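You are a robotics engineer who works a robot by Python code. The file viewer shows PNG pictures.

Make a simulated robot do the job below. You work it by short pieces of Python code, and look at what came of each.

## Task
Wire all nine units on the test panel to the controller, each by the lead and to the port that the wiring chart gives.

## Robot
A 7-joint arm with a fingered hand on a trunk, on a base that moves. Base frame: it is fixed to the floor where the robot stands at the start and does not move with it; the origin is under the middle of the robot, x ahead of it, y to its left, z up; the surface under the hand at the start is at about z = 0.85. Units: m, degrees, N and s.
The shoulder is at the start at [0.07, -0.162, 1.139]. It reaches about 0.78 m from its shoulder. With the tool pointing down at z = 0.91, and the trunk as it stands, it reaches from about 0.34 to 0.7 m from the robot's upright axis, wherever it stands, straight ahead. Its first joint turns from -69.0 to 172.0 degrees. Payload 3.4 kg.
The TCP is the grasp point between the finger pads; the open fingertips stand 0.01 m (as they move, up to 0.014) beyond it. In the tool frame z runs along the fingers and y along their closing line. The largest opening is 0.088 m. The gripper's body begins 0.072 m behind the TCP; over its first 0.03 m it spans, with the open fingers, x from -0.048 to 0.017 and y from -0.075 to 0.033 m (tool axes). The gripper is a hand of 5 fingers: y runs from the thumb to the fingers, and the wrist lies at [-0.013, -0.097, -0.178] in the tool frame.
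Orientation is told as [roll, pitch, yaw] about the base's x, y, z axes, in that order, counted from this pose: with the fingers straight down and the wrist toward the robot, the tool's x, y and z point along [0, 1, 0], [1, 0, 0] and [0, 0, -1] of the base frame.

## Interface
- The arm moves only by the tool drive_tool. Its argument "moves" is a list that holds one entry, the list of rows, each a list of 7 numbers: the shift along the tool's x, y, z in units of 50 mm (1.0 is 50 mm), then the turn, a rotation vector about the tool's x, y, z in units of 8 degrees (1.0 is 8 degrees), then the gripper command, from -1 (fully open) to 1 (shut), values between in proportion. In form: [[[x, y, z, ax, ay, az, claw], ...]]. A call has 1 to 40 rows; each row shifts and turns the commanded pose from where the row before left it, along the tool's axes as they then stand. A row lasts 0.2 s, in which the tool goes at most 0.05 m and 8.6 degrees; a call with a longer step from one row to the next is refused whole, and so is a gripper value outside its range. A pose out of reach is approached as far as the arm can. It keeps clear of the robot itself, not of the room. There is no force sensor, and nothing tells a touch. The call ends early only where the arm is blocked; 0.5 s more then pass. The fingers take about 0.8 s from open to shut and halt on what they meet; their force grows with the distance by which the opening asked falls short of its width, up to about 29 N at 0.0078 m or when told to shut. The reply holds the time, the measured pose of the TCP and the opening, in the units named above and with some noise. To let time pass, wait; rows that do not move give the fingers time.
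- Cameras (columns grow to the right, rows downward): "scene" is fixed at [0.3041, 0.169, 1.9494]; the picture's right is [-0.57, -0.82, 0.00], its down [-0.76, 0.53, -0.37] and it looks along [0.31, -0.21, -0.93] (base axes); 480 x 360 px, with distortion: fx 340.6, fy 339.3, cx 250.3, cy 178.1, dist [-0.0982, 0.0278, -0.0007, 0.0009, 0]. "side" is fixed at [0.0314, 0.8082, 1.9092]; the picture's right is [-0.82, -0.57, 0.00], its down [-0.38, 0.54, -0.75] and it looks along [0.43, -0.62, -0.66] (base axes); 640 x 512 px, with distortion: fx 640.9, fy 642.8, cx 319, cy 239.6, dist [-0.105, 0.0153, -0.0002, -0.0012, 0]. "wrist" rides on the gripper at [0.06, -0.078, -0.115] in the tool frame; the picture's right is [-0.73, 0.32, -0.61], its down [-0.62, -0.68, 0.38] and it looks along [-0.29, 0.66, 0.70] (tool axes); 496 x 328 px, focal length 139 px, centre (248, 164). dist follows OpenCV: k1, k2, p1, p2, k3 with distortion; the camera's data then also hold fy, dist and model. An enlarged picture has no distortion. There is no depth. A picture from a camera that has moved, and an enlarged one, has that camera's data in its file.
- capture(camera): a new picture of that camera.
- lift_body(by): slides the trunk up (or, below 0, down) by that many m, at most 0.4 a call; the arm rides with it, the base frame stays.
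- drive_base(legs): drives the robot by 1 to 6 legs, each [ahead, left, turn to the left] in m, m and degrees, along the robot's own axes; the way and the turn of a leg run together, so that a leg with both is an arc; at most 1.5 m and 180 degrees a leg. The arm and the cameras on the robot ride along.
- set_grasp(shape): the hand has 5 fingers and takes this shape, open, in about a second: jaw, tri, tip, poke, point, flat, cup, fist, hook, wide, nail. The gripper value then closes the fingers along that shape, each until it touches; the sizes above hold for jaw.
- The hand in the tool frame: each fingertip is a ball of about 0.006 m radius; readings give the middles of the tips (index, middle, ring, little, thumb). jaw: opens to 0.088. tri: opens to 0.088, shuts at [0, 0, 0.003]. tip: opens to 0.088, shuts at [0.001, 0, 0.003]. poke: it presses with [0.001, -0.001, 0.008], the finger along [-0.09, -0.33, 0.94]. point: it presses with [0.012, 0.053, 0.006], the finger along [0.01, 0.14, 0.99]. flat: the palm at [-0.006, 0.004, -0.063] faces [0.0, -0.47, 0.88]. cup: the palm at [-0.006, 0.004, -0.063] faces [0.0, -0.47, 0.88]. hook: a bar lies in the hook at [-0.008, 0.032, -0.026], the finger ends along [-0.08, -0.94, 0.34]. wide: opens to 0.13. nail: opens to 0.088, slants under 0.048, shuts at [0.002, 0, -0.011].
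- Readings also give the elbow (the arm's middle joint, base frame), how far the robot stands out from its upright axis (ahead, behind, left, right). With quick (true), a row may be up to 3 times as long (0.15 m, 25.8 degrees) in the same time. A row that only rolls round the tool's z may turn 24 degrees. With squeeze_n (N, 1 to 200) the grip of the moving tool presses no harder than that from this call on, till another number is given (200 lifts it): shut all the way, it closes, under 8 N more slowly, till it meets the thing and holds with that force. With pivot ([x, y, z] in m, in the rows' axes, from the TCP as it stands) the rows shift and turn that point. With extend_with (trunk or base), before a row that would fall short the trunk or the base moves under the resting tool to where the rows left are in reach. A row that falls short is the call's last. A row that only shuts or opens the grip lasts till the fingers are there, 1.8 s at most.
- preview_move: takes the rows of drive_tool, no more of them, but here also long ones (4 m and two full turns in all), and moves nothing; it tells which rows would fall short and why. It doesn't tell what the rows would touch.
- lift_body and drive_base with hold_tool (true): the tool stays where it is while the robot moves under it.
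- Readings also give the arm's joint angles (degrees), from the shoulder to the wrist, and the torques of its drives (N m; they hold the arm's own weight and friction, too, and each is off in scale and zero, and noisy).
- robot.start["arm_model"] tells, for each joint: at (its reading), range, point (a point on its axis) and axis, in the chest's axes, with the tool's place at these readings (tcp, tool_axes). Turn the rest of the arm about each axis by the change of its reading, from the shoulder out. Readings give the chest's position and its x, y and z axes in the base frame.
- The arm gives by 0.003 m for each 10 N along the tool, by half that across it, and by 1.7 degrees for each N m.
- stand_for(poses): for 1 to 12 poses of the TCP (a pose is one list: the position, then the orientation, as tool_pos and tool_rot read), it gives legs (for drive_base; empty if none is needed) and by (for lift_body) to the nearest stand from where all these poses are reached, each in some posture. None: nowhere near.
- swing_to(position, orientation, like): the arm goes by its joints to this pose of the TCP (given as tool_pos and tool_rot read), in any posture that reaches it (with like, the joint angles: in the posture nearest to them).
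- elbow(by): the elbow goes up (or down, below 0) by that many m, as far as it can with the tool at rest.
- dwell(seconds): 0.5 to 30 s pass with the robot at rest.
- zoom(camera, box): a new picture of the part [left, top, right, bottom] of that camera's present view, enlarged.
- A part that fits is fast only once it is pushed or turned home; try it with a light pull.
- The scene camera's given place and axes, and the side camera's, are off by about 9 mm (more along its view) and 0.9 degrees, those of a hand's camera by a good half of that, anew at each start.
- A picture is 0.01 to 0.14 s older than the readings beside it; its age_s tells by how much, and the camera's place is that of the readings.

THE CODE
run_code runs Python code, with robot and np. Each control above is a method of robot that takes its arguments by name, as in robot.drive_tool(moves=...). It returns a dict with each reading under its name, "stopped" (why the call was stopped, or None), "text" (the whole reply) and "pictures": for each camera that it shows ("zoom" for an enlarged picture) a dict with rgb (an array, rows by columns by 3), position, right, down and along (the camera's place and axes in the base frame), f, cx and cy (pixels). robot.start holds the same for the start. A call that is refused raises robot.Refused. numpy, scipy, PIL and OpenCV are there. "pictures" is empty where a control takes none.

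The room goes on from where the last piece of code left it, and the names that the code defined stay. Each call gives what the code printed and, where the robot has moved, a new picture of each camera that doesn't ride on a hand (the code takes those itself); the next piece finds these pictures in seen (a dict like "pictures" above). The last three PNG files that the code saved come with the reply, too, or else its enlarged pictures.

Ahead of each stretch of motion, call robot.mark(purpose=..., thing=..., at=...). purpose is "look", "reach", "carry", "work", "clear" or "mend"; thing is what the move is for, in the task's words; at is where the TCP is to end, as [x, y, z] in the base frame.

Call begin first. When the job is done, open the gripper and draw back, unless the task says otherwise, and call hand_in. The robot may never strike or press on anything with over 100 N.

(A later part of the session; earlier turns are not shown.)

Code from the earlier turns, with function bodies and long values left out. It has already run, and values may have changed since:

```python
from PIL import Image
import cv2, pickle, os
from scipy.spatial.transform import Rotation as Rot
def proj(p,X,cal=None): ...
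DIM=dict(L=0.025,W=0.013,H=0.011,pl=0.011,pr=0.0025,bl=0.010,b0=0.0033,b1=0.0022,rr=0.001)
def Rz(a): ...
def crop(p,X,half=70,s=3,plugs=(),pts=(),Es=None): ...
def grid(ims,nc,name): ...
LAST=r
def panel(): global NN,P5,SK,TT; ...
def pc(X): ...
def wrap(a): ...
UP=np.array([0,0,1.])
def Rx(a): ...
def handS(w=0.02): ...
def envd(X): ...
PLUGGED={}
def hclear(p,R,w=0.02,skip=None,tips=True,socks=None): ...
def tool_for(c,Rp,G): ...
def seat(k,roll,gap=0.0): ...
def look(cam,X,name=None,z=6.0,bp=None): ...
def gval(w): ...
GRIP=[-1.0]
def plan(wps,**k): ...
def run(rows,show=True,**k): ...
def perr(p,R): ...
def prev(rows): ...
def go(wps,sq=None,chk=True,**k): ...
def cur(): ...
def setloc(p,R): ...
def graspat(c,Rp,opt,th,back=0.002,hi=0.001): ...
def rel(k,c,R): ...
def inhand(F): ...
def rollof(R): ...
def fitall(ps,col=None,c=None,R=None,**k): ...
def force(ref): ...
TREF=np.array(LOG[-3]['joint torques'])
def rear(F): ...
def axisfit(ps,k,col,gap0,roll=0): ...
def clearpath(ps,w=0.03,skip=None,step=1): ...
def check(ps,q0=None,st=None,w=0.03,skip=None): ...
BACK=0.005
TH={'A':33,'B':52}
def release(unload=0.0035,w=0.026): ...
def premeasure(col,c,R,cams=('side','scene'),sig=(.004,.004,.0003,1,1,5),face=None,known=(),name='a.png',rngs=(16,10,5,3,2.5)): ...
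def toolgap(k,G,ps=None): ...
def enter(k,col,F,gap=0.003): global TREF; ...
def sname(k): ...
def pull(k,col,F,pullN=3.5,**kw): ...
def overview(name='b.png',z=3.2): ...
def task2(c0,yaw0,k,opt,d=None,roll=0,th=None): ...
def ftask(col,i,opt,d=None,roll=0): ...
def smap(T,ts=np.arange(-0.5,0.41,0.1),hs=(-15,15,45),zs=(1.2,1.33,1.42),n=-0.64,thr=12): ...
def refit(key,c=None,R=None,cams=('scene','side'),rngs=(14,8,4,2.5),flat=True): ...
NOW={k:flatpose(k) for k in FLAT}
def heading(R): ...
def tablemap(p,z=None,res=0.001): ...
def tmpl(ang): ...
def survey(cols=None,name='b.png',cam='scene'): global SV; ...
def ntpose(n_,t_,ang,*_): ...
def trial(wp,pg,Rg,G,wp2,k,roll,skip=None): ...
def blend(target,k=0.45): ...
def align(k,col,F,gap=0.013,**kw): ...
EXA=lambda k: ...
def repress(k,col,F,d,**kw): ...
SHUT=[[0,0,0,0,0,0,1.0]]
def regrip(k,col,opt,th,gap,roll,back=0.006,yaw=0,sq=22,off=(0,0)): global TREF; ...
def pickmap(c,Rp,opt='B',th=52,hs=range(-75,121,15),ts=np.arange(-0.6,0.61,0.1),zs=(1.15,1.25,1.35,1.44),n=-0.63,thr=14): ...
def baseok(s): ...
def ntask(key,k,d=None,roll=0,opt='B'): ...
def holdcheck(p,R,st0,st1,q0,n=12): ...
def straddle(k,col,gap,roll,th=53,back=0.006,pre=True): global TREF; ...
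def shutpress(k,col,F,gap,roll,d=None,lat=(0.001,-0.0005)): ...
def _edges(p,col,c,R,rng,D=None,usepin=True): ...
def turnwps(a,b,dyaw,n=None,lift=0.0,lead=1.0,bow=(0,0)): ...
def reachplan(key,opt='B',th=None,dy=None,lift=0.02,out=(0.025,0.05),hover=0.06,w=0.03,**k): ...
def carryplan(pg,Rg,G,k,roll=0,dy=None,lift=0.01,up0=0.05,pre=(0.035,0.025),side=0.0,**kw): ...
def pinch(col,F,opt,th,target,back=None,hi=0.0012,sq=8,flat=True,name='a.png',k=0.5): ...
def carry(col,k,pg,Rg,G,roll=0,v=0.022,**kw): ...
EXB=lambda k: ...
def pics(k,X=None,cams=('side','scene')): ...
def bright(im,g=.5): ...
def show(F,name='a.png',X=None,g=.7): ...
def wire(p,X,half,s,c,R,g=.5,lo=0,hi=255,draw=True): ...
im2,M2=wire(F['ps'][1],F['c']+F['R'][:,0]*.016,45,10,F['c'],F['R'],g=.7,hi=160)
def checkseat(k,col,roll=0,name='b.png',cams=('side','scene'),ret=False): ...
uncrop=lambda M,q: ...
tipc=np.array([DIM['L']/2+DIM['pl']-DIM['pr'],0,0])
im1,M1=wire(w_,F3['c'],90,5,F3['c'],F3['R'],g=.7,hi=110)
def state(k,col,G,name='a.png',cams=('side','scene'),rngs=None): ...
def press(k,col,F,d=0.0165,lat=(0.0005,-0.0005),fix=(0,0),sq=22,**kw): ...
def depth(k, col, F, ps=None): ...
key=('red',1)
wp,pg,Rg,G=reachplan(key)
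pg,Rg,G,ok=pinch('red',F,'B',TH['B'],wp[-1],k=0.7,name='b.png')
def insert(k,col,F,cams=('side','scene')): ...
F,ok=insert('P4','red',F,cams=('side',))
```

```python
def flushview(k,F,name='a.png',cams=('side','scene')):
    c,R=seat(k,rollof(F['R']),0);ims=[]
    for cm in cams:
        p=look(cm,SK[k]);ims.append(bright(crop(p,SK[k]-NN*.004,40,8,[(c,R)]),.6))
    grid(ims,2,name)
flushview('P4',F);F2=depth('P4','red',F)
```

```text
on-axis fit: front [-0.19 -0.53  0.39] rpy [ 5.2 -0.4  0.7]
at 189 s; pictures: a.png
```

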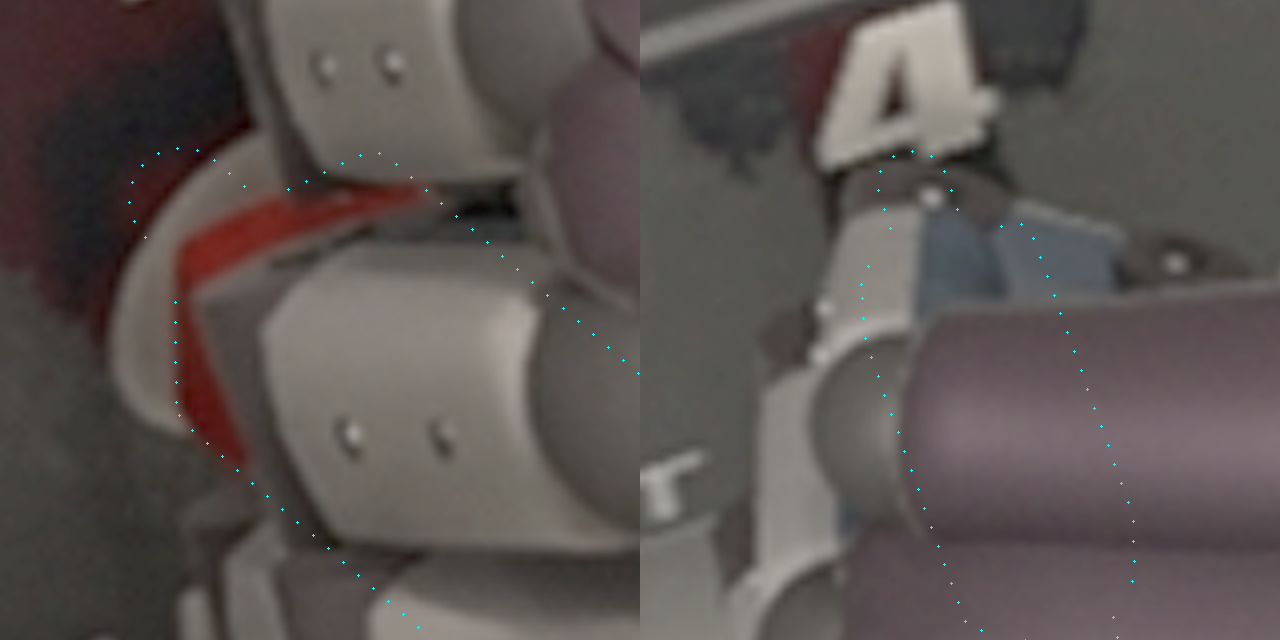

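```python
PLUGGED['P4']='red'
ims=[]
for key in [('yellow',1),('yellow',0),('black',0)]:ims+=refit(key,*NOW[key])
grid(ims,6,'b.png')
for key,k in [(('yellow',1),'P5'),(('yellow',0),'P5')]:
    wp,pg,Rg,G=reachplan(key);wp2=carryplan(pg,Rg,G,k,0);print(key,trial(wp,pg,Rg,G,wp2,k,0,skip='P4'))
z=look('side',P5-NN*.2-TT*.12+UP*(-.05),z=2.5);Image.fromarray(z['rgb']).save('a.png')
```

```text
('yellow', 1) n,t,z [-0.1128 -0.2876  0.8587] rpy [ 0.2  0.1 57.1] rel yaw 72 moved 0.2 [81, 152]
('yellow', 0) n,t,z [-0.0791 -0.2663  0.8588] rpy [ 0.   0.2 59.4] rel yaw 75 moved 0.1 [82, 149]
('black', 0) n,t,z [-0.1861 -0.2447  0.8588] rpy [-0.6 -0.1 93.5] rel yaw 109 moved 0.1 [95, 138]
rows 15 clear 0.0042 sphere 22 row 14 margin 35 [ 38.  36. -79.  47. -17.  41.  -7.]
every row is in reach
rows 18 clear 0.0034 sphere 22 row 0 margin 28 [-30.  41.  -2.  93. -44. -10.  23.]
18 every row is in reach
('yellow', 1) True
rows 15 clear -0.0312 sphere 21 row 13 margin -99 None
every row is in reach
rows 17 clear -0.0312 sphere 21 row 0 margin -99 None
18 every row is in reach
('yellow', 0) True
at 189 s; pictures: scene, side, b.png, a.png
```

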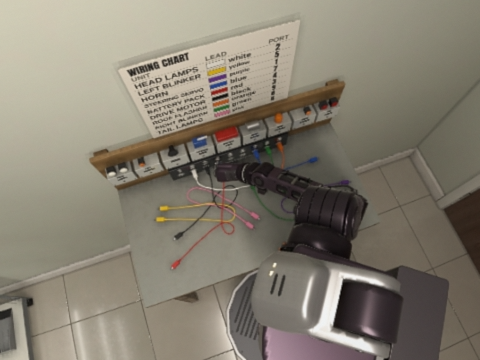

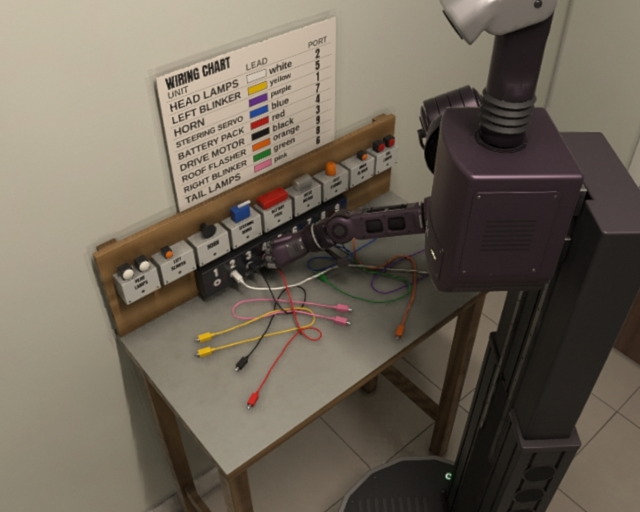

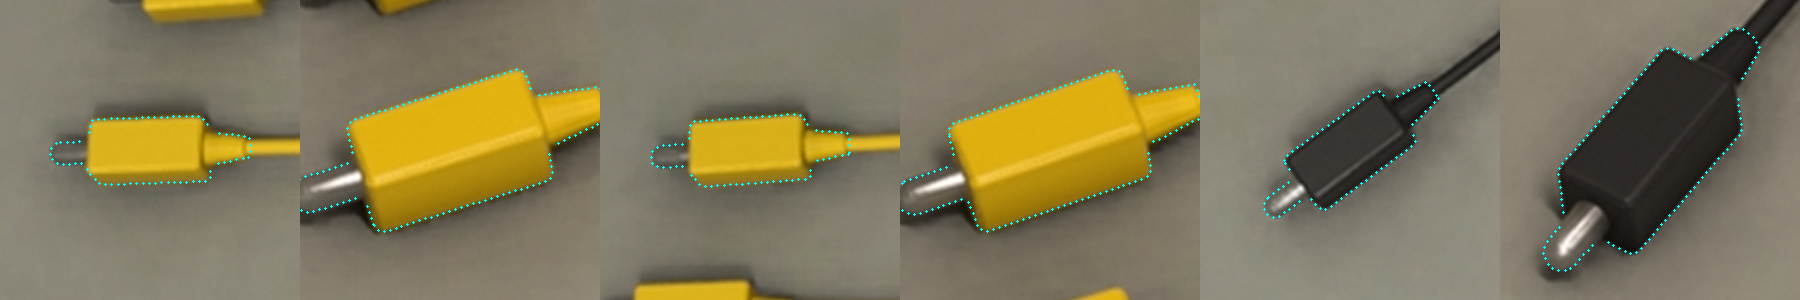

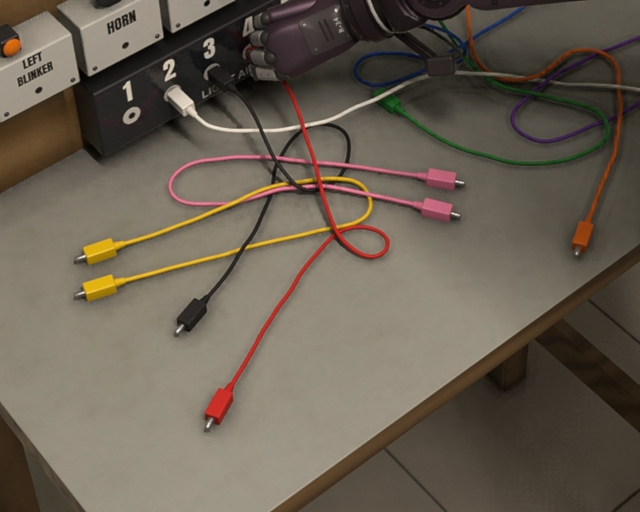

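```python
print(handS(.03).round(3))
c,R=NOW[('yellow',0)]
for th in (20,30,40,52,60):
    print(th,[('%.0f/%d'%(lambda a:(a[0]*1e3,a[1]))(hclear(*graspat(c+UP*abs(ro)*.0001,R@Rx(ro),'B',th,BACK,.0012)[:2],w=.026,tips=False))) for ro in (-15,-10,-5,0,5)])
```

```text
[[ 0.001  0.021  0.003  0.006]
 [ 0.002  0.023 -0.012  0.008]
 [ 0.003  0.028 -0.03   0.009]
 [ 0.005  0.028 -0.048  0.009]
 [ 0.006  0.028 -0.065  0.011]
 [ 0.    -0.021  0.003  0.006]
 [ 0.    -0.027 -0.014  0.01 ]
 [ 0.    -0.032 -0.045  0.011]
 [ 0.    -0.024 -0.065  0.018]
 [-0.01   0.006 -0.022  0.008]
 [-0.011  0.03  -0.024  0.008]
 [-0.024  0.003 -0.028  0.008]
 [-0.025  0.027 -0.029  0.008]
 [-0.034  0.    -0.034  0.008]
 [-0.038  0.02  -0.037  0.008]
 [-0.038  0.018 -0.052  0.009]
 [-0.037  0.015 -0.07   0.011]
 [-0.013  0.    -0.08   0.03 ]
 [-0.013 -0.035 -0.1    0.033]
 [-0.013 -0.058 -0.126  0.04 ]
 [-0.013 -0.08  -0.155  0.046]
 [-0.013 -0.097 -0.178  0.055]
 [ 0.061 -0.087 -0.129  0.021]
 [ 0.04  -0.075 -0.13   0.012]]
20 ['-5/21', '-21/21', '-37/21', '-52/21', '-60/21']
30 ['-0/21', '-16/21', '-32/21', '-46/21', '-59/21']
40 ['1/21', '-12/21', '-26/21', '-39/21', '-51/21']
52 ['-2/22', '-9/21', '-20/21', '-31/21', '-41/21']
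60 ['-8/22', '-8/21', '-18/21', '-26/21', '-35/21']
at 189 s; pictures: none, as the robot has not moved
```

```python
c,R=NOW[('yellow',1)]
for th in (48,52):
  for ro in (0,-4):
    for dz in (0,.018,.06):
        p_,R_,G_=graspat(c+UP*dz,R@Rx(ro),'B',th,BACK,.0012);H=handS(.03);X=p_+H[:,:3]@R_.T;d=envd(X)-H[:,3]
        print(th,ro,dz,'cam',pc(X[22]).round(3),round(d[22],4),'wrist',pc(X[21]).round(3),round(d[21],4),np.round(hclear(p_,R_,.03,tips=False),4))
```

```text
48 0 0 cam [-0.075 -0.125  0.903] 0.0296 wrist [-0.061 -0.135  0.991] 0.0063 [ 0.0017 22.    ]
48 0 0.018 cam [-0.075 -0.125  0.921] 0.0476 wrist [-0.061 -0.135  1.009] 0.0063 [ 0.0063 21.    ]
48 0 0.06 cam [-0.075 -0.125  0.963] 0.0542 wrist [-0.061 -0.135  1.051] 0.0083 [ 0.0083 21.    ]
48 -4 0 cam [-0.078 -0.126  0.909] 0.0355 wrist [-0.07  -0.137  0.998] 0.0153 [ 0.005 22.   ]
48 -4 0.018 cam [-0.078 -0.126  0.927] 0.0535 wrist [-0.07  -0.137  1.016] 0.0153 [ 0.0125 22.    ]
48 -4 0.06 cam [-0.078 -0.126  0.969] 0.057 wrist [-0.07  -0.137  1.058] 0.0173 [ 0.0173 21.    ]
52 0 0 cam [-0.076 -0.123  0.894] 0.0199 wrist [-0.064 -0.126  0.982] 0.009 [ 0.0054 22.    ]
52 0 0.018 cam [-0.076 -0.123  0.912] 0.0379 wrist [-0.064 -0.126  1.   ] 0.009 [ 0.0042 22.    ]
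52 0 0.06 cam [-0.076 -0.123  0.954] 0.0548 wrist [-0.064 -0.126  1.042] 0.01 [ 0.01 21.  ]
52 -4 0 cam [-0.078 -0.123  0.9  ] 0.0258 wrist [-0.072 -0.129  0.989] 0.0174 [0.0056 1.    ]
52 -4 0.018 cam [-0.078 -0.123  0.918] 0.0438 wrist [-0.072 -0.129  1.007] 0.0174 [ 0.0082 22.    ]
52 -4 0.06 cam [-0.078 -0.123  0.96 ] 0.0578 wrist [-0.072 -0.129  1.049] 0.0194 [ 0.0194 21.    ]
at 189 s; pictures: none, as the robot has not moved
```

```python
def reachplan(key,opt='B',th=None,dy=None,lift=0.02,out=(0.025,0.05),hover=0.06,w=0.03,ro=0,hi=0.0012,back=None,**k):
    p,R=cur();c,Rp=NOW[key];pg,Rg,G=graspat(c,Rp@Rx(ro),opt,th or TH[opt],BACK if back is None else back,hi)
    A_=(p-NN*out[0]+UP*out[1],R);B_=(pg+UP*hover,Rg);T_=turnwps(A_,B_,wrap(heading(Rg)-heading(R)) if dy is None else dy,lift=lift,**k)
    return [(*A_,gval(.024)),(*T_[0],gval(w))]+T_[1:]+[(pg+UP*.02,Rg)],pg,Rg,G
def pinch(col,F,opt,th,target,back=None,hi=0.0012,sq=8,flat=True,name='a.png',k=0.7,ro=0,w=None,cams=('side','scene')):
    c,R=F['c'],F['R']
    if flat:R=Rz(np.degrees(np.arctan2(R[1,0],R[0,0])))
    pg,Rg,G=graspat(c,R@Rx(ro),opt,th,BACK if back is None else back,hi);blend(target,k)
    if w:GRIP[0]=gval(w)
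    ps,rows=plan([(pg,Rg)],v=0.008);run(rows+[[0,0,0,0,0,0,GRIP[0]]]+SHUT*4,squeeze_n=sq)
    print('tips',LAST['fingertips'][0],LAST['fingertips'][4]);ps=[look('wrist',c,z=5)]+[look(cm,c) for cm in cams]
    F2=fitall(ps,col,c,F['R'],sig=(.0015,.0015,.0004,5,2,4),rngs=(14,10,6,4,2.5),quiet=True,front=0.004);F2['ps']=ps
    G2=inhand(F2);e=Rot.from_matrix(G[1].T@G2[1]).as_euler('xyz',degrees=True);print('in hand vs plan mm',((G2[0]-G[0])@G[1]*1e3).round(1),'turned',e.round(1),[len(E) for p,E in F2['Es']])
    show(F2,name,g=.6);p,R=F2['tool'];setloc(p,R);LASTF[0]=F2
    return p,R,G2,bool(np.abs(e).max()<12 and np.linalg.norm(G2[0]-G[0])<0.005)
LASTF=[None]
key=('yellow',1);wp,pg,Rg,G=reachplan(key,th=49,ro=-3,hi=.002,lift=.03,bow=(-.02,0));wp2=carryplan(pg,Rg,G,'P5',0,up0=.06,lift=.02,bow=(-.03,0))
if trial(wp,pg,Rg,G,wp2,'P5',0,skip='P4'):
    release(0.0005,0.024)
    wp,pg,Rg,G=reachplan(key,th=49,ro=-3,hi=.002,lift=.03,bow=(-.02,0))
    robot.mark(purpose='reach',thing='plug of the yellow lead',at=[float(a) for a in pg])
    if go(wp):
        F=premeasure('yellow',*NOW[key]);perr(*wp[-1][:2])
```

```text
rows 15 clear 0.0115 sphere 22 row 14 margin 13 [  20.   23.  -19.   53.   92.  -58. -159.]
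every row is in reach
rows 19 clear 0.0077 sphere 22 row 0 margin 10 [ -23.   16.   26.   94.   60.  -26. -105.]
19 every row is in reach
t 193.7 stop None pos [0.7102, 0.2455, 0.8798] rot [-49.0, 2.7, 147.0] w 0.03 q [20.6, 24.2, -23.2, 53.1, 95.7, -55.3, -160.0] base [0.203, 0.0658, 36.0] chest z 1.3903
err n,t,z mm [-1.74 -1.2  -2.74] rot [ 0.21  0.17 -0.08]
cam shift [ 0.27  0.39 -0.03] sd [0.4  0.26 0.5 ] face [(0, None)]
plug [('wrist', 125, 0.2), ('side', 100, 0.2), ('scene', 10, 0.14)] sd [0.19 0.16 0.27 0.73 0.23 0.24]
plug moved mm [ 0.  -0.2  0. ] turned [ 0.4 -0.1  0.7]
err n,t,z mm [-2.07 -0.54 -2.17] rot [ 0.26  0.08 -0.1 ]
at 194 s; pictures: scene, side, a.png
```

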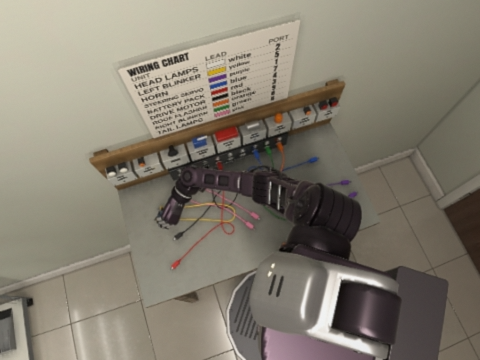

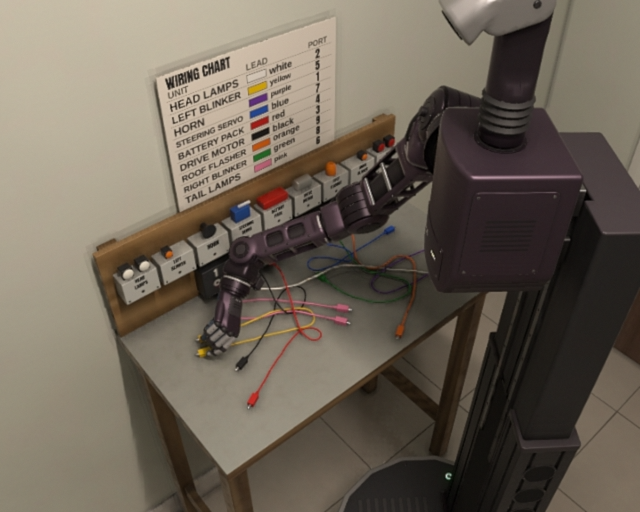

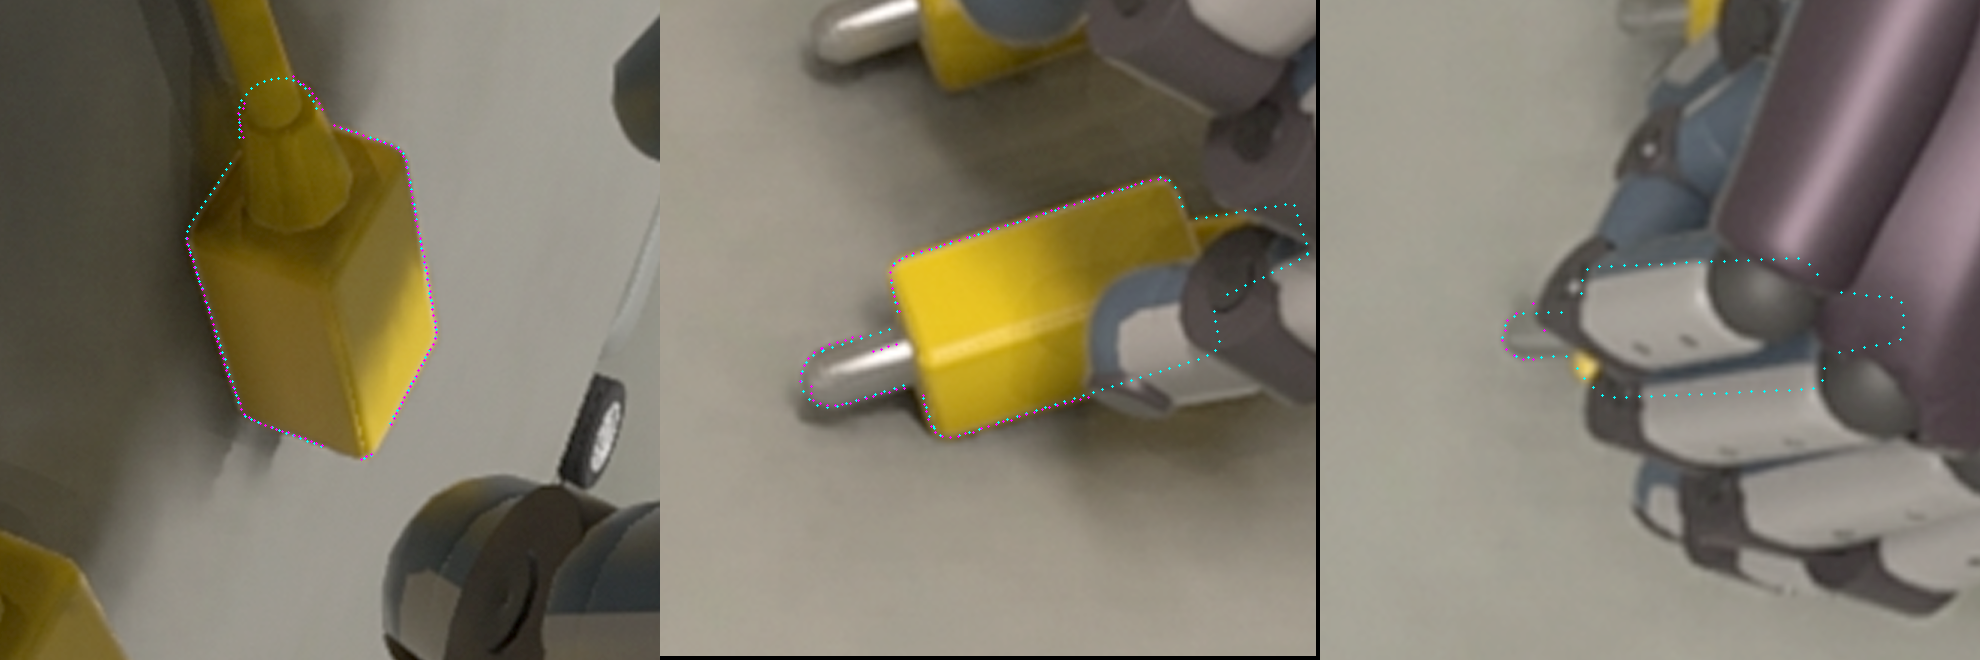

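```python
pg,Rg,G,ok=pinch('yellow',F,'B',49,wp[-1],hi=.002,ro=-3,w=0.026,name='b.png');print(ok)
wp2=carryplan(pg,Rg,G,'P5',0,up0=.06,lift=.02,bow=(-.03,0));ps_,rows=plan(wp2,v=.022);check(ps_,w=.012);print(prev(rows));print(np.round(hclear(*tool_for(*seat('P5',0),G),w=.012,tips=False),4))
```

```text
t 196.8 stop None pos [0.71, 0.2455, 0.8625] rot [-49.1, 2.7, 147.5] w 0.0059 q [23.2, 21.5, -22.2, 43.9, 97.0, -56.8, -167.1] base [0.203, 0.0658, 36.0] chest z 1.3903
tips [0.0005, 0.0088, 0.0042] [-0.0006, -0.0112, 0.0033]
in hand vs plan mm [-0.1 -0.  -0.1] turned [ 0.9 -0.3  0.9] [65, 91, 27]
True
rows 20 clear 0.0068 sphere 22 row 0 margin 10 [-26.  14.  25.  98.  53. -26. -99.]
every row is in reach
[0.0139 1.    ]
at 197 s; pictures: scene, side, b.png
```

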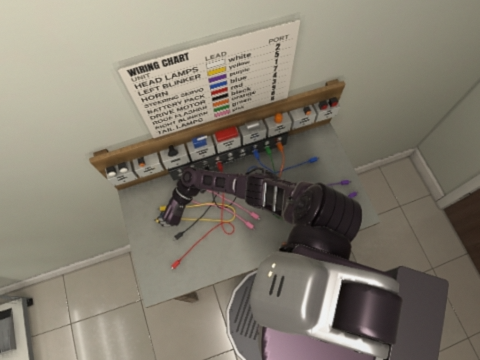

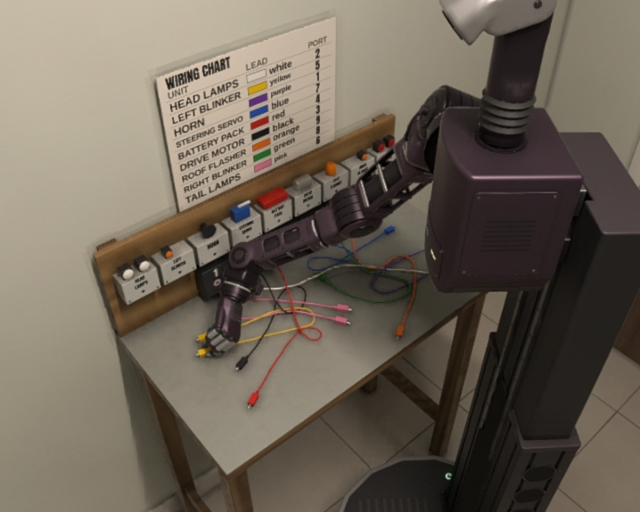

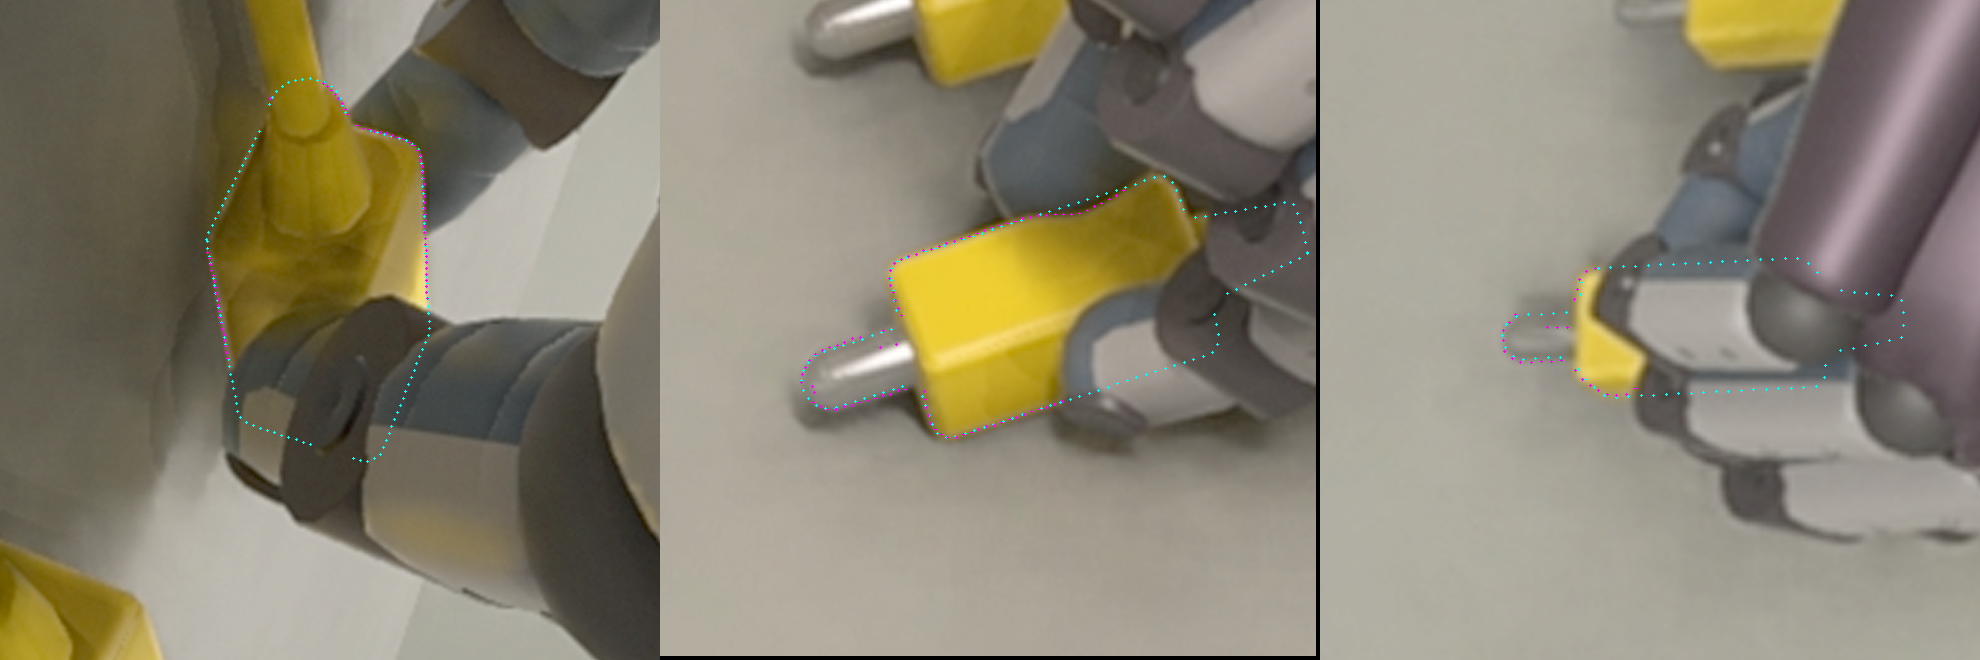

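```python
F=carry('yellow','P5',pg,Rg,G,roll=0,up0=.055,lift=.02,bow=(-.05,0))
z=look('side',P5-NN*.2-TT*.12+UP*(-.05),z=2.5);Image.fromarray(z['rgb']).save('b.png')
```

```text
rows 20 clear 0.0069 sphere 22 row 0 margin 10 [-26.  14.  25.  98.  53. -26. -99.]
t 201.3 stop None pos [0.7137, -0.0475, 0.9101] rot [-48.8, 0.8, 74.2] w 0.0062 q [-28.4, 20.8, 17.8, 98.1, 44.2, -19.5, -82.8] base [0.203, 0.0658, 36.0] chest z 1.3896
err n,t,z mm [ 0.41 -1.19  1.01] rot [ 0.01 -0.01  0.22]
cam shift [-0.38 -1.12  1.99] sd [0.21 0.24 0.12] face [(367, 0.18), (304, 0.22), (271, 0.15)]
plug [('wrist', 91, 0.35), ('side', 22, 0.38), ('scene', 6, 0.22), ('wrist', 67, 0.35), ('wrist', 34, 0.4)] sd [0.29 0.1  0.1  0.75 0.33 0.5 ]
tip rel. socket n,t,z mm [-8.03  0.79  2.71] roll,pitch,yaw [ 0.4 -1.  -2.8]
in hand moved mm [ 0.95  0.21 -0.81] turned [ 0.4 -1.1 -3. ] tips [0.0005, 0.0088, 0.0042] [-0.0006, -0.0112, 0.0033]
at 202 s; pictures: scene, side, a.png, b.png
```

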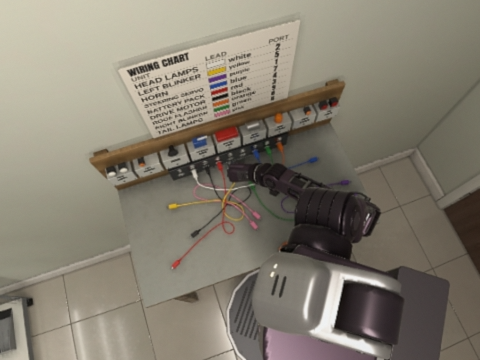

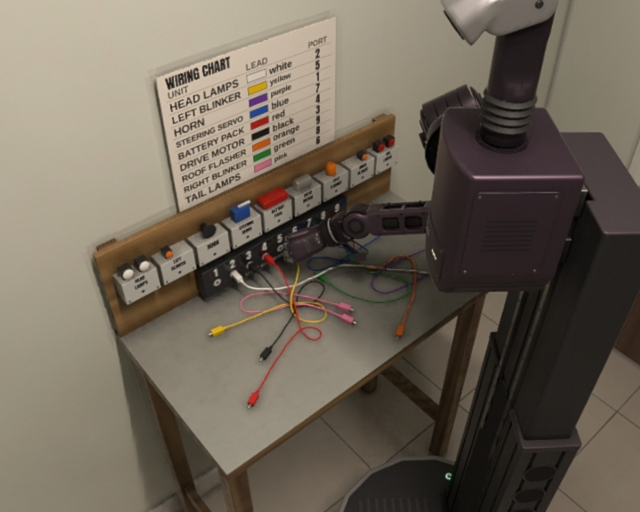

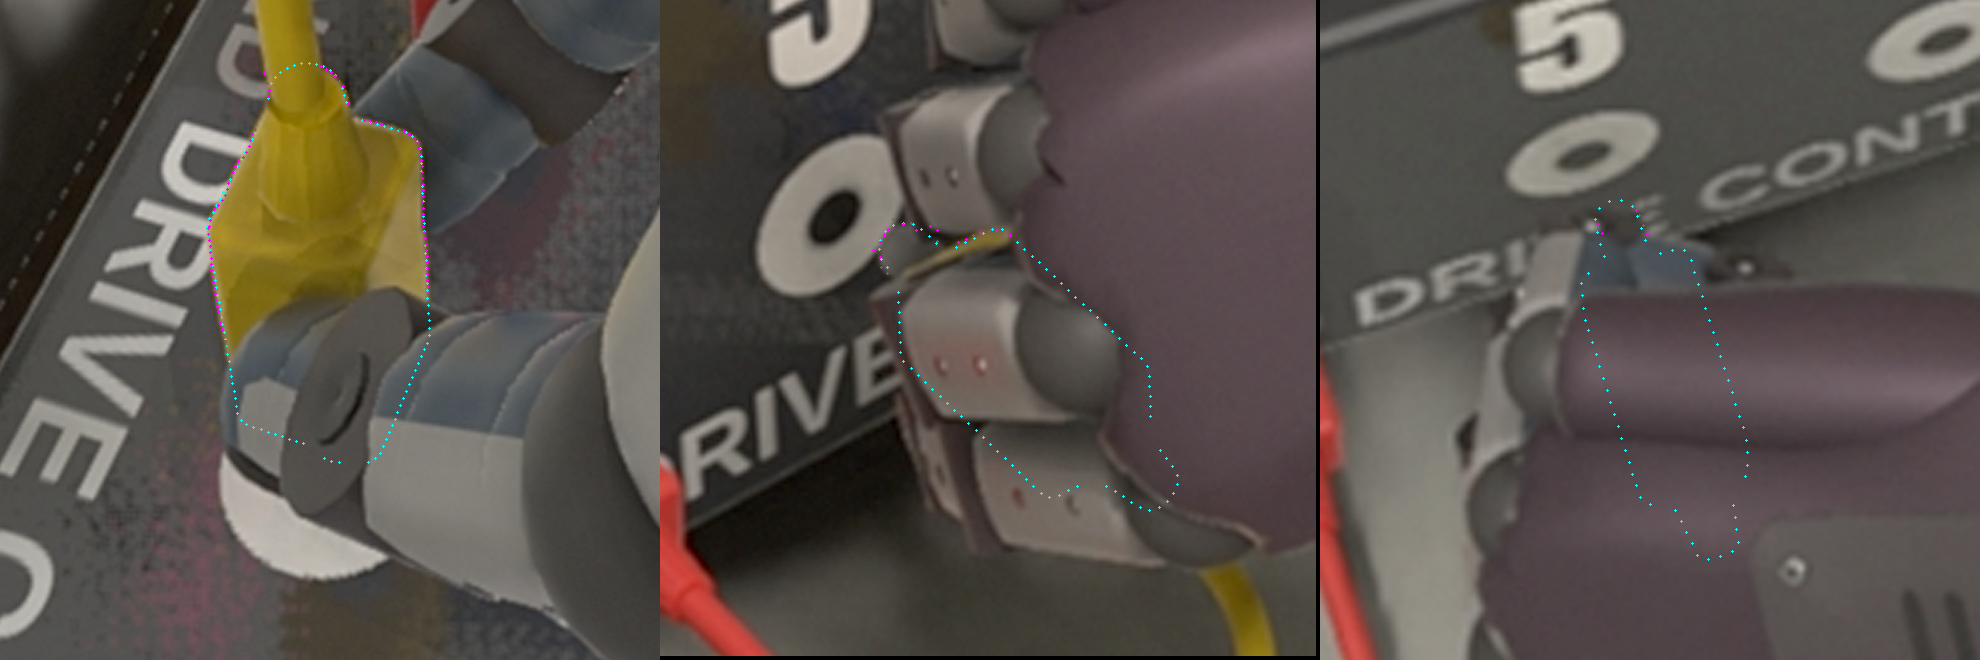

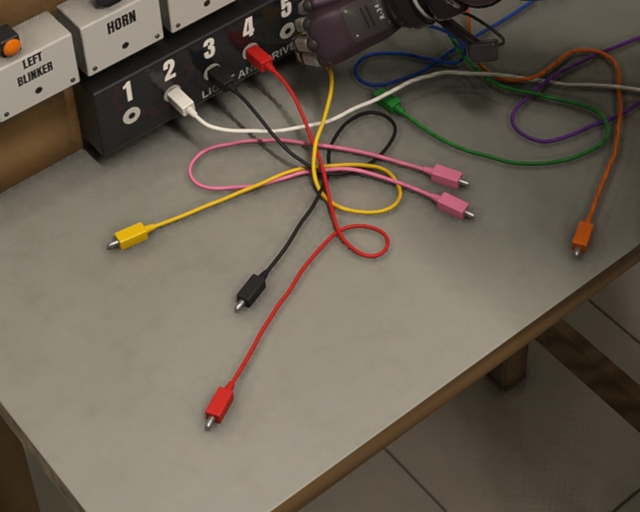

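```python
def insert(k,col,F,cams=('side','scene'),tol=1.8):
    G,ro=enter(k,col,F);F=state(k,col,G,cams=cams,name='b.png')
    if not(F['d'][0]>-8.2 and np.linalg.norm(F['d'][1:])<tol and np.abs(F['rpy'][1:]).max()<6):print('NOT PRESSED');return F,False
    fix=np.clip(np.radians([-F['rpy'][2],-F['rpy'][1]])*0.022,-.002,.002);print('fix',fix*1e3)
    F=press(k,col,F,d=0.0105-F['d'][0]*.85e-3,fix=fix,cams=cams,name=None or 'c.png')
    gap=lambda F:(lambda F2:(pc(F2['c']+F2['R'][:,0]*DIM['L']/2)-pc(SK[k]))[0]*1e3)(depth(k,col,F))
    if max(F['d'][0],gap(F))<-1.5:print('NOT HOME');return F,False
    F=pull(k,col,F,pullN=2.5,cams=cams);g=gap(F);flushview(k,F,'c.png');return F,bool(max(F['d'][0],g)>-1.2)
def tipoff(k,F):return (pc(F['c']+F['R'][:,0]*(DIM['L']/2+DIM['pl']))-pc(SK[k]))*1e3
F=align('P5','yellow',F,gap=0.0135,cams=('side',),name='b.png')
if np.linalg.norm(tipoff('P5',F)[1:])<1.6:
    F,ok=insert('P5','yellow',F,cams=('side',));print(ok)
```

```text
t 203.2 stop None pos [0.7201, -0.0483, 0.9084] rot [-47.8, 0.8, 77.0] w 0.0066 q [-29.0, 26.7, 14.2, 95.8, 50.0, -17.1, -83.4] base [0.203, 0.0658, 36.0] chest z 1.3896
cam shift [-0.67 -0.71  1.63] sd [0.19 0.23 0.13] face [(346, 0.19), (290, 0.27), (268, 0.15)]
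plug [('wrist', 98, 0.29), ('side', 7, 0.17), ('wrist', 76, 0.18), ('wrist', 32, 0.17)] sd [0.56 0.23 0.19 0.73 0.4  0.84]
tip rel. socket n,t,z mm [-4.99  2.93  0.06] roll,pitch,yaw [-0.9 -0.1 -6.8]
in hand moved mm [-2.23 -1.17  0.53] turned [-1.3 -0.1 -6.7] tips [0.0008, 0.0098, 0.0034] [0.0014, -0.0112, 0.0026]
at 203 s; pictures: scene, side, b.png
```

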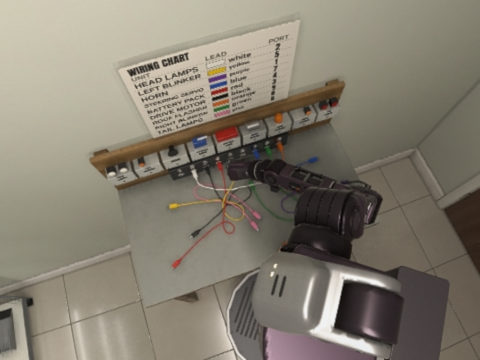

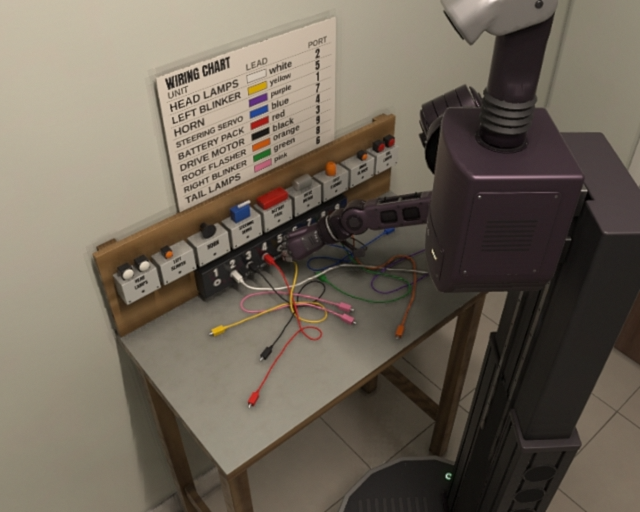

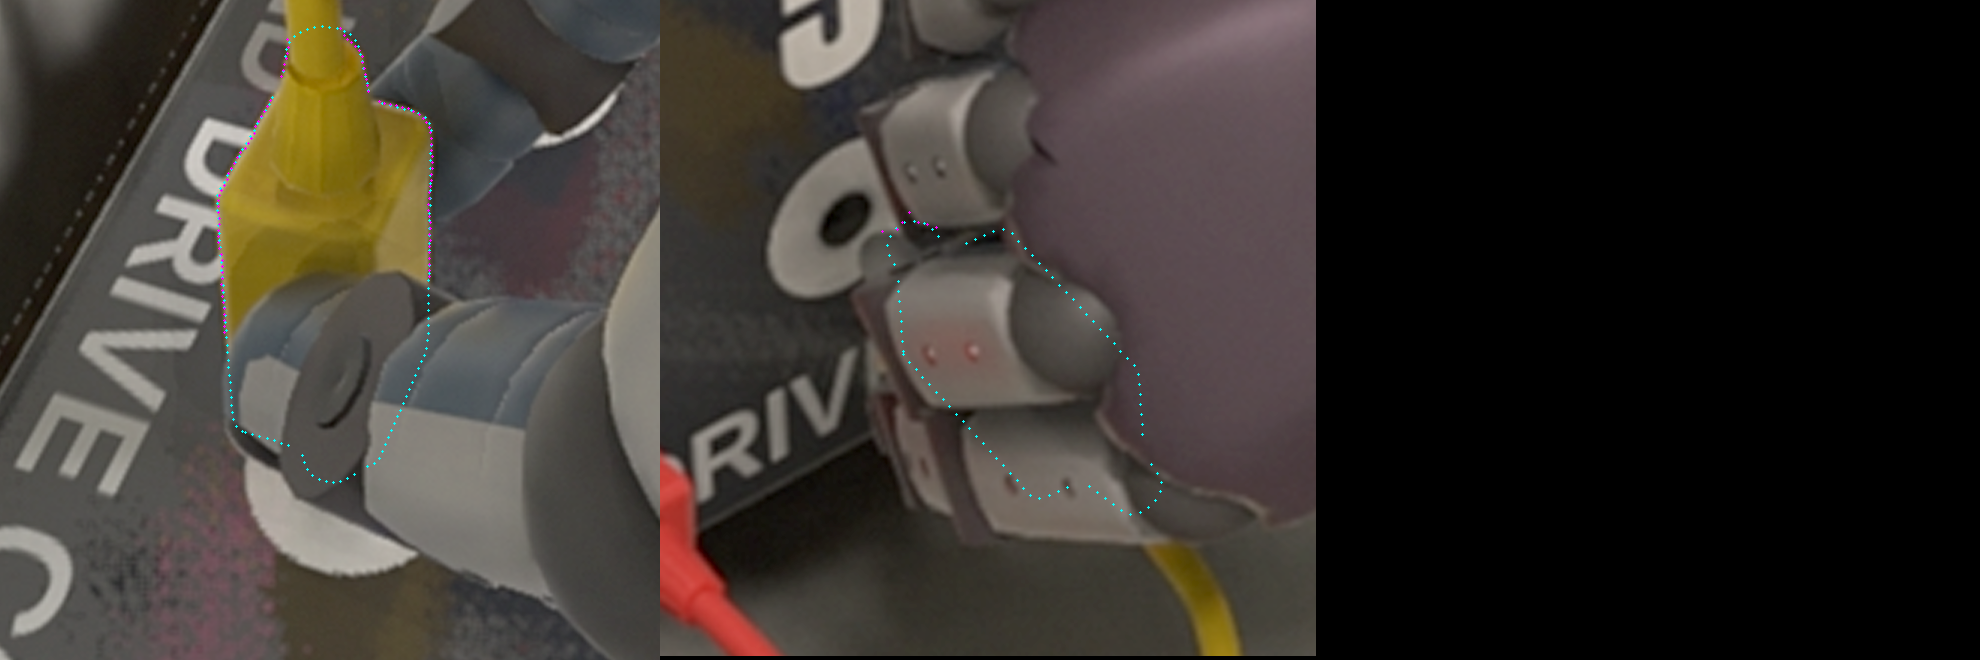

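```python
def tipview(F,name='a.png',ip=1):
    global M1,M2
    im1,M1=wire(F['ps'][0],F['c'],90,5,F['c'],F['R'],g=.7,hi=200);im2,M2=wire(F['ps'][ip],F['c']+F['R']@tipc,30,15,F['c'],F['R'],g=.7,hi=160)
    for x in range(0,900,100):cv2.putText(im2,str(x),(x,12),0,.4,(255,255,0));cv2.putText(im2,str(x),(0,x),0,.4,(255,255,0))
    Image.fromarray(np.hstack([im2,im1])).save(name)
def tipfit(k,col,F,q,ip=1,sig=(.002,.002,.002,4,5,6),rngs=(6,4,2.5)):
    ps=[p for p in F['ps'] if p['cam']=='wrist'];u=uncrop(M2,q)
    F3=fitall(ps,col,F['c'],F['R'],sig=sig,rngs=rngs,pts=[(F['ps'][ip],tipc,u)]*2);F3['ps']=F['ps'];rel(k,F3['c'],F3['R']);print('tip residual px',(proj(F['ps'][ip],F3['c']+F3['R']@tipc)-u).round(1));return F3
tipview(F)
```

```text
at 203 s; pictures: a.png
```

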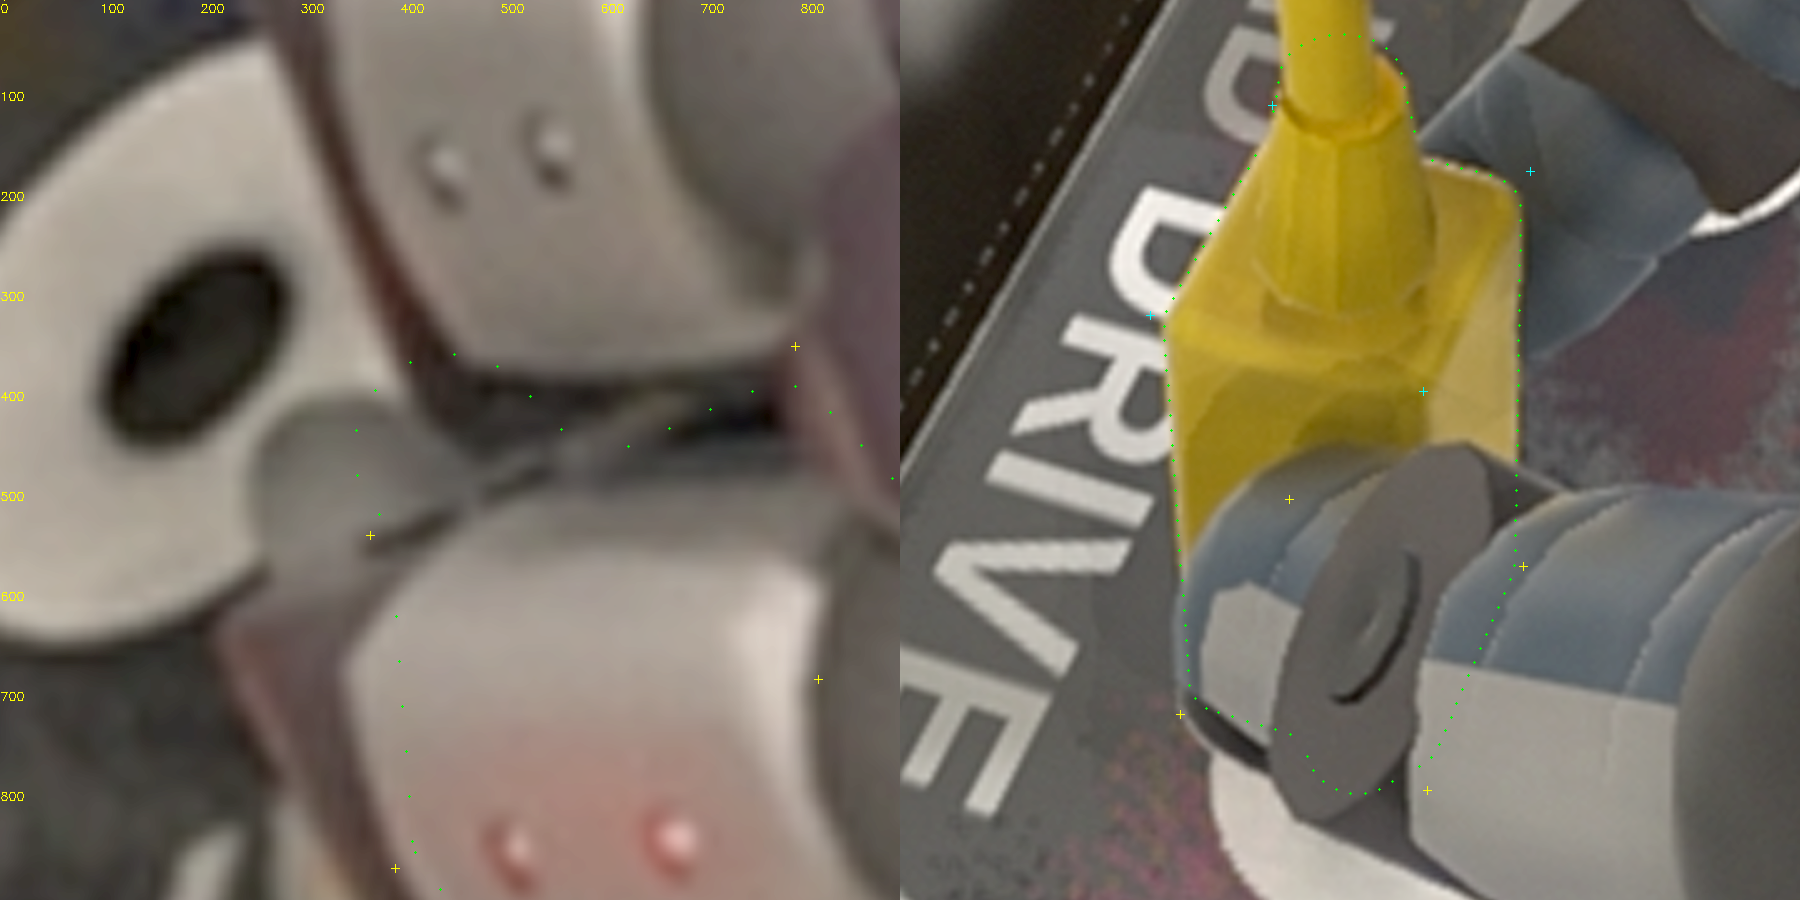

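```python
F3=tipfit('P5','yellow',F,(348,495));tipview(F3)
```

```text
cam shift [-0.66 -0.72  1.6 ] sd [0.19 0.23 0.12] face [(345, 0.18), (290, 0.27), (268, 0.15)]
plug [('wrist', 97, 0.32), ('wrist', 74, 0.27), ('wrist', 32, 0.27)] sd [0.21 0.09 0.09 0.62 0.25 0.44]
tip rel. socket n,t,z mm [-3.65  0.48 -1.11] roll,pitch,yaw [ 1.2  1.1 -4.1]
tip residual px [ 0.1 -0. ]
at 203 s; pictures: a.png
```

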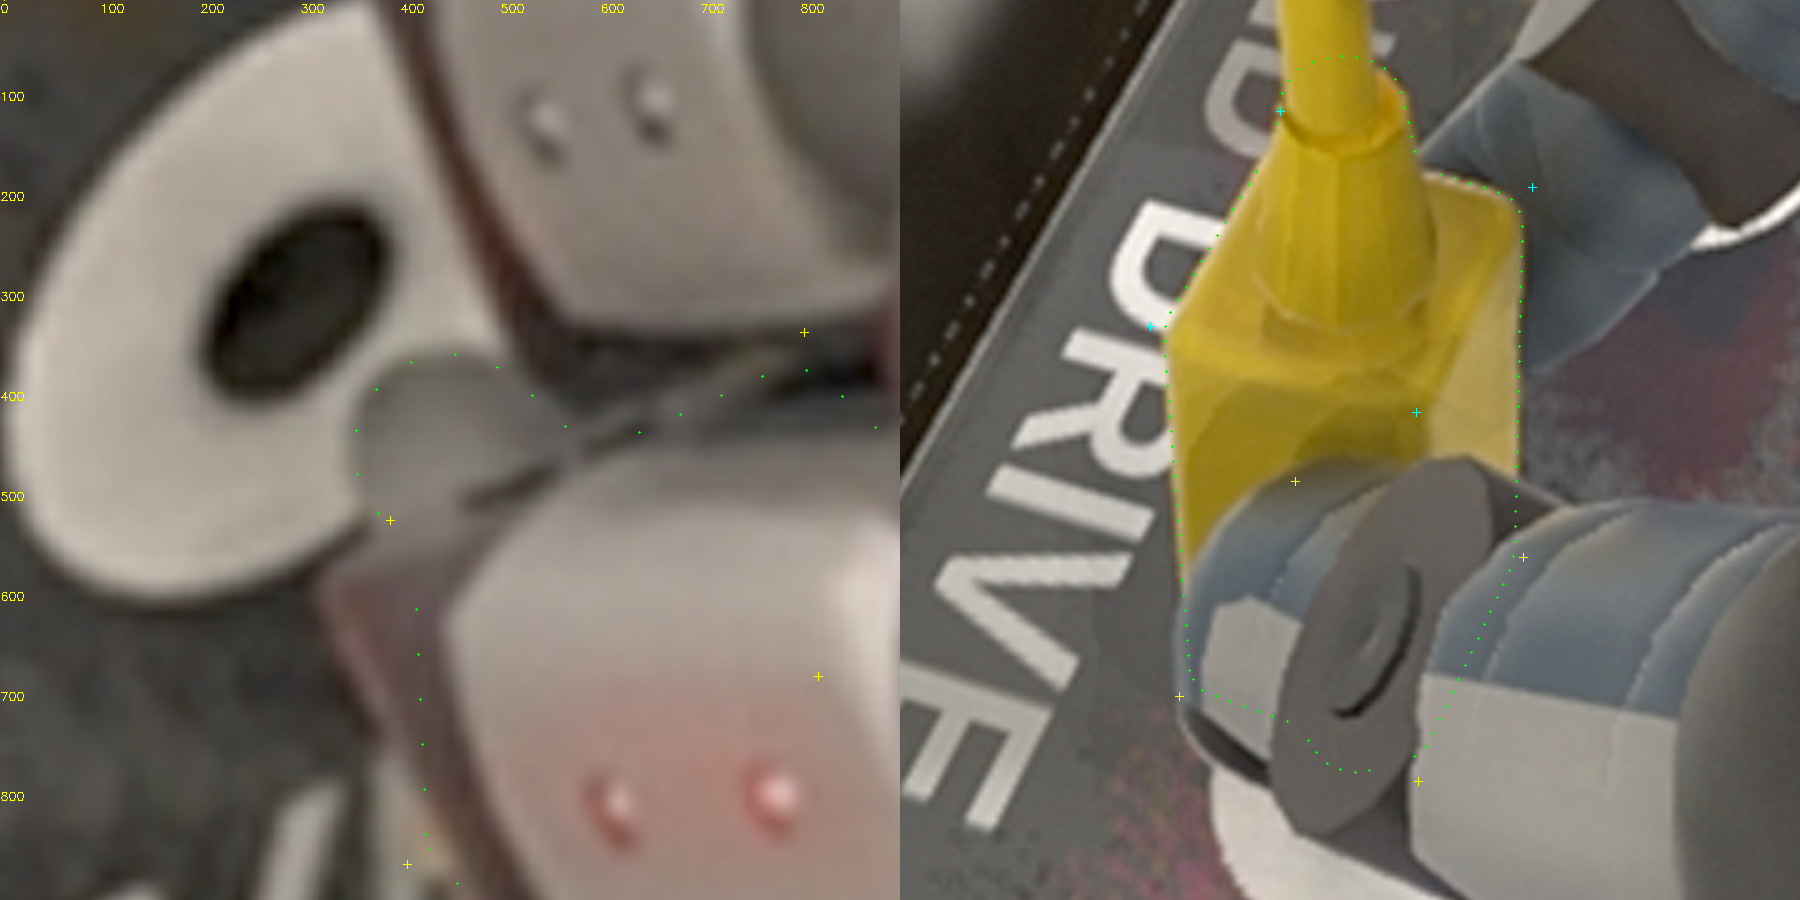

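```python
def enter(k,col,F,gap=0.003):
    global TREF
    TREF=np.array(LAST['joint torques']);setloc(*F['tool']);G=inhand(F);ro=rollof(F['R']);g0=-(pc(F['c'])[0]+DIM['L']/2-pc(SK[k])[0])
    robot.mark(purpose='work',thing='plug of the %s lead into %s'%(col,sname(k)),at=[float(a) for a in tool_for(*seat(k,ro),G)[0]])
    ps,rows=plan([tool_for(*seat(k,ro,min(0.014,max(g0-.003,min(g0-.0005,.0115)))),G),tool_for(*seat(k,ro,gap),G)],v=0.004,rnd=0.002);run(rows)
    print('force',force(TREF),'tips',LAST['fingertips'][0],LAST['fingertips'][4]);return G,ro
F,ok=insert('P5','yellow',F3,cams=('side',));print(ok)
```

```text
t 204.9 stop None pos [0.7265, -0.0524, 0.9087] rot [-48.8, 1.1, 81.6] w 0.0077 q [-30.2, 37.1, 6.3, 92.7, 59.4, -8.9, -85.5] base [0.2029, 0.0658, 36.0] chest z 1.39
force [ 6.3  0.4 -1.8] tips [0.0026, 0.0098, 0.003] [0.0014, -0.0112, 0.0026]
front by hand n,t,z [-5.66  0.63 -0.09]
front by sight [-6.29  0.28  0.13] rpy [-4.  -2.5  2.5] [102, 14, 77, 54]
fix [-0.9546  0.9437]
t 206.6 stop None pos [0.7355, -0.0554, 0.9091] rot [-48.4, 1.1, 81.7] w 0.0068 q [-28.7, 40.6, 3.5, 90.4, 62.3, -7.5, -84.7] base [0.2028, 0.0659, 36.0] chest z 1.3892
force [18.2  4.2  0.4] tips [0.0011, 0.0098, 0.0038] [0.0018, -0.0089, 0.0012]
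front by hand n,t,z [2.41 0.12 0.93]
front by sight [-0.91  0.16  0.41] rpy [-2.6  0.5  0.1] [101, 0, 77, 54]
pinch in plug frame [-0.7 -1.5  3.3]
on-axis fit: front [-0.58 -0.14  0.24] rpy [-2.3  0.5  0.1]
t 207.8 stop None pos [0.7325, -0.0527, 0.909] rot [-48.8, 1.1, 81.5] w 0.0061 q [-29.7, 38.2, 5.5, 92.0, 59.8, -8.3, -84.8] base [0.2032, 0.0658, 36.0] chest z 1.3906
pull force [-1.5  3.2  0.8]
front by hand n,t,z [-3.07  0.24  0.09]
front by sight [-0.52 -0.55  0.  ] rpy [-1.8  0.9  1. ] [96, 5, 70, 57]
on-axis fit: front [-0.66 -0.09  0.2 ] rpy [-2.1  0.5  0.3]
True
at 208 s; pictures: scene, side, b.png, a.png, c.png
```

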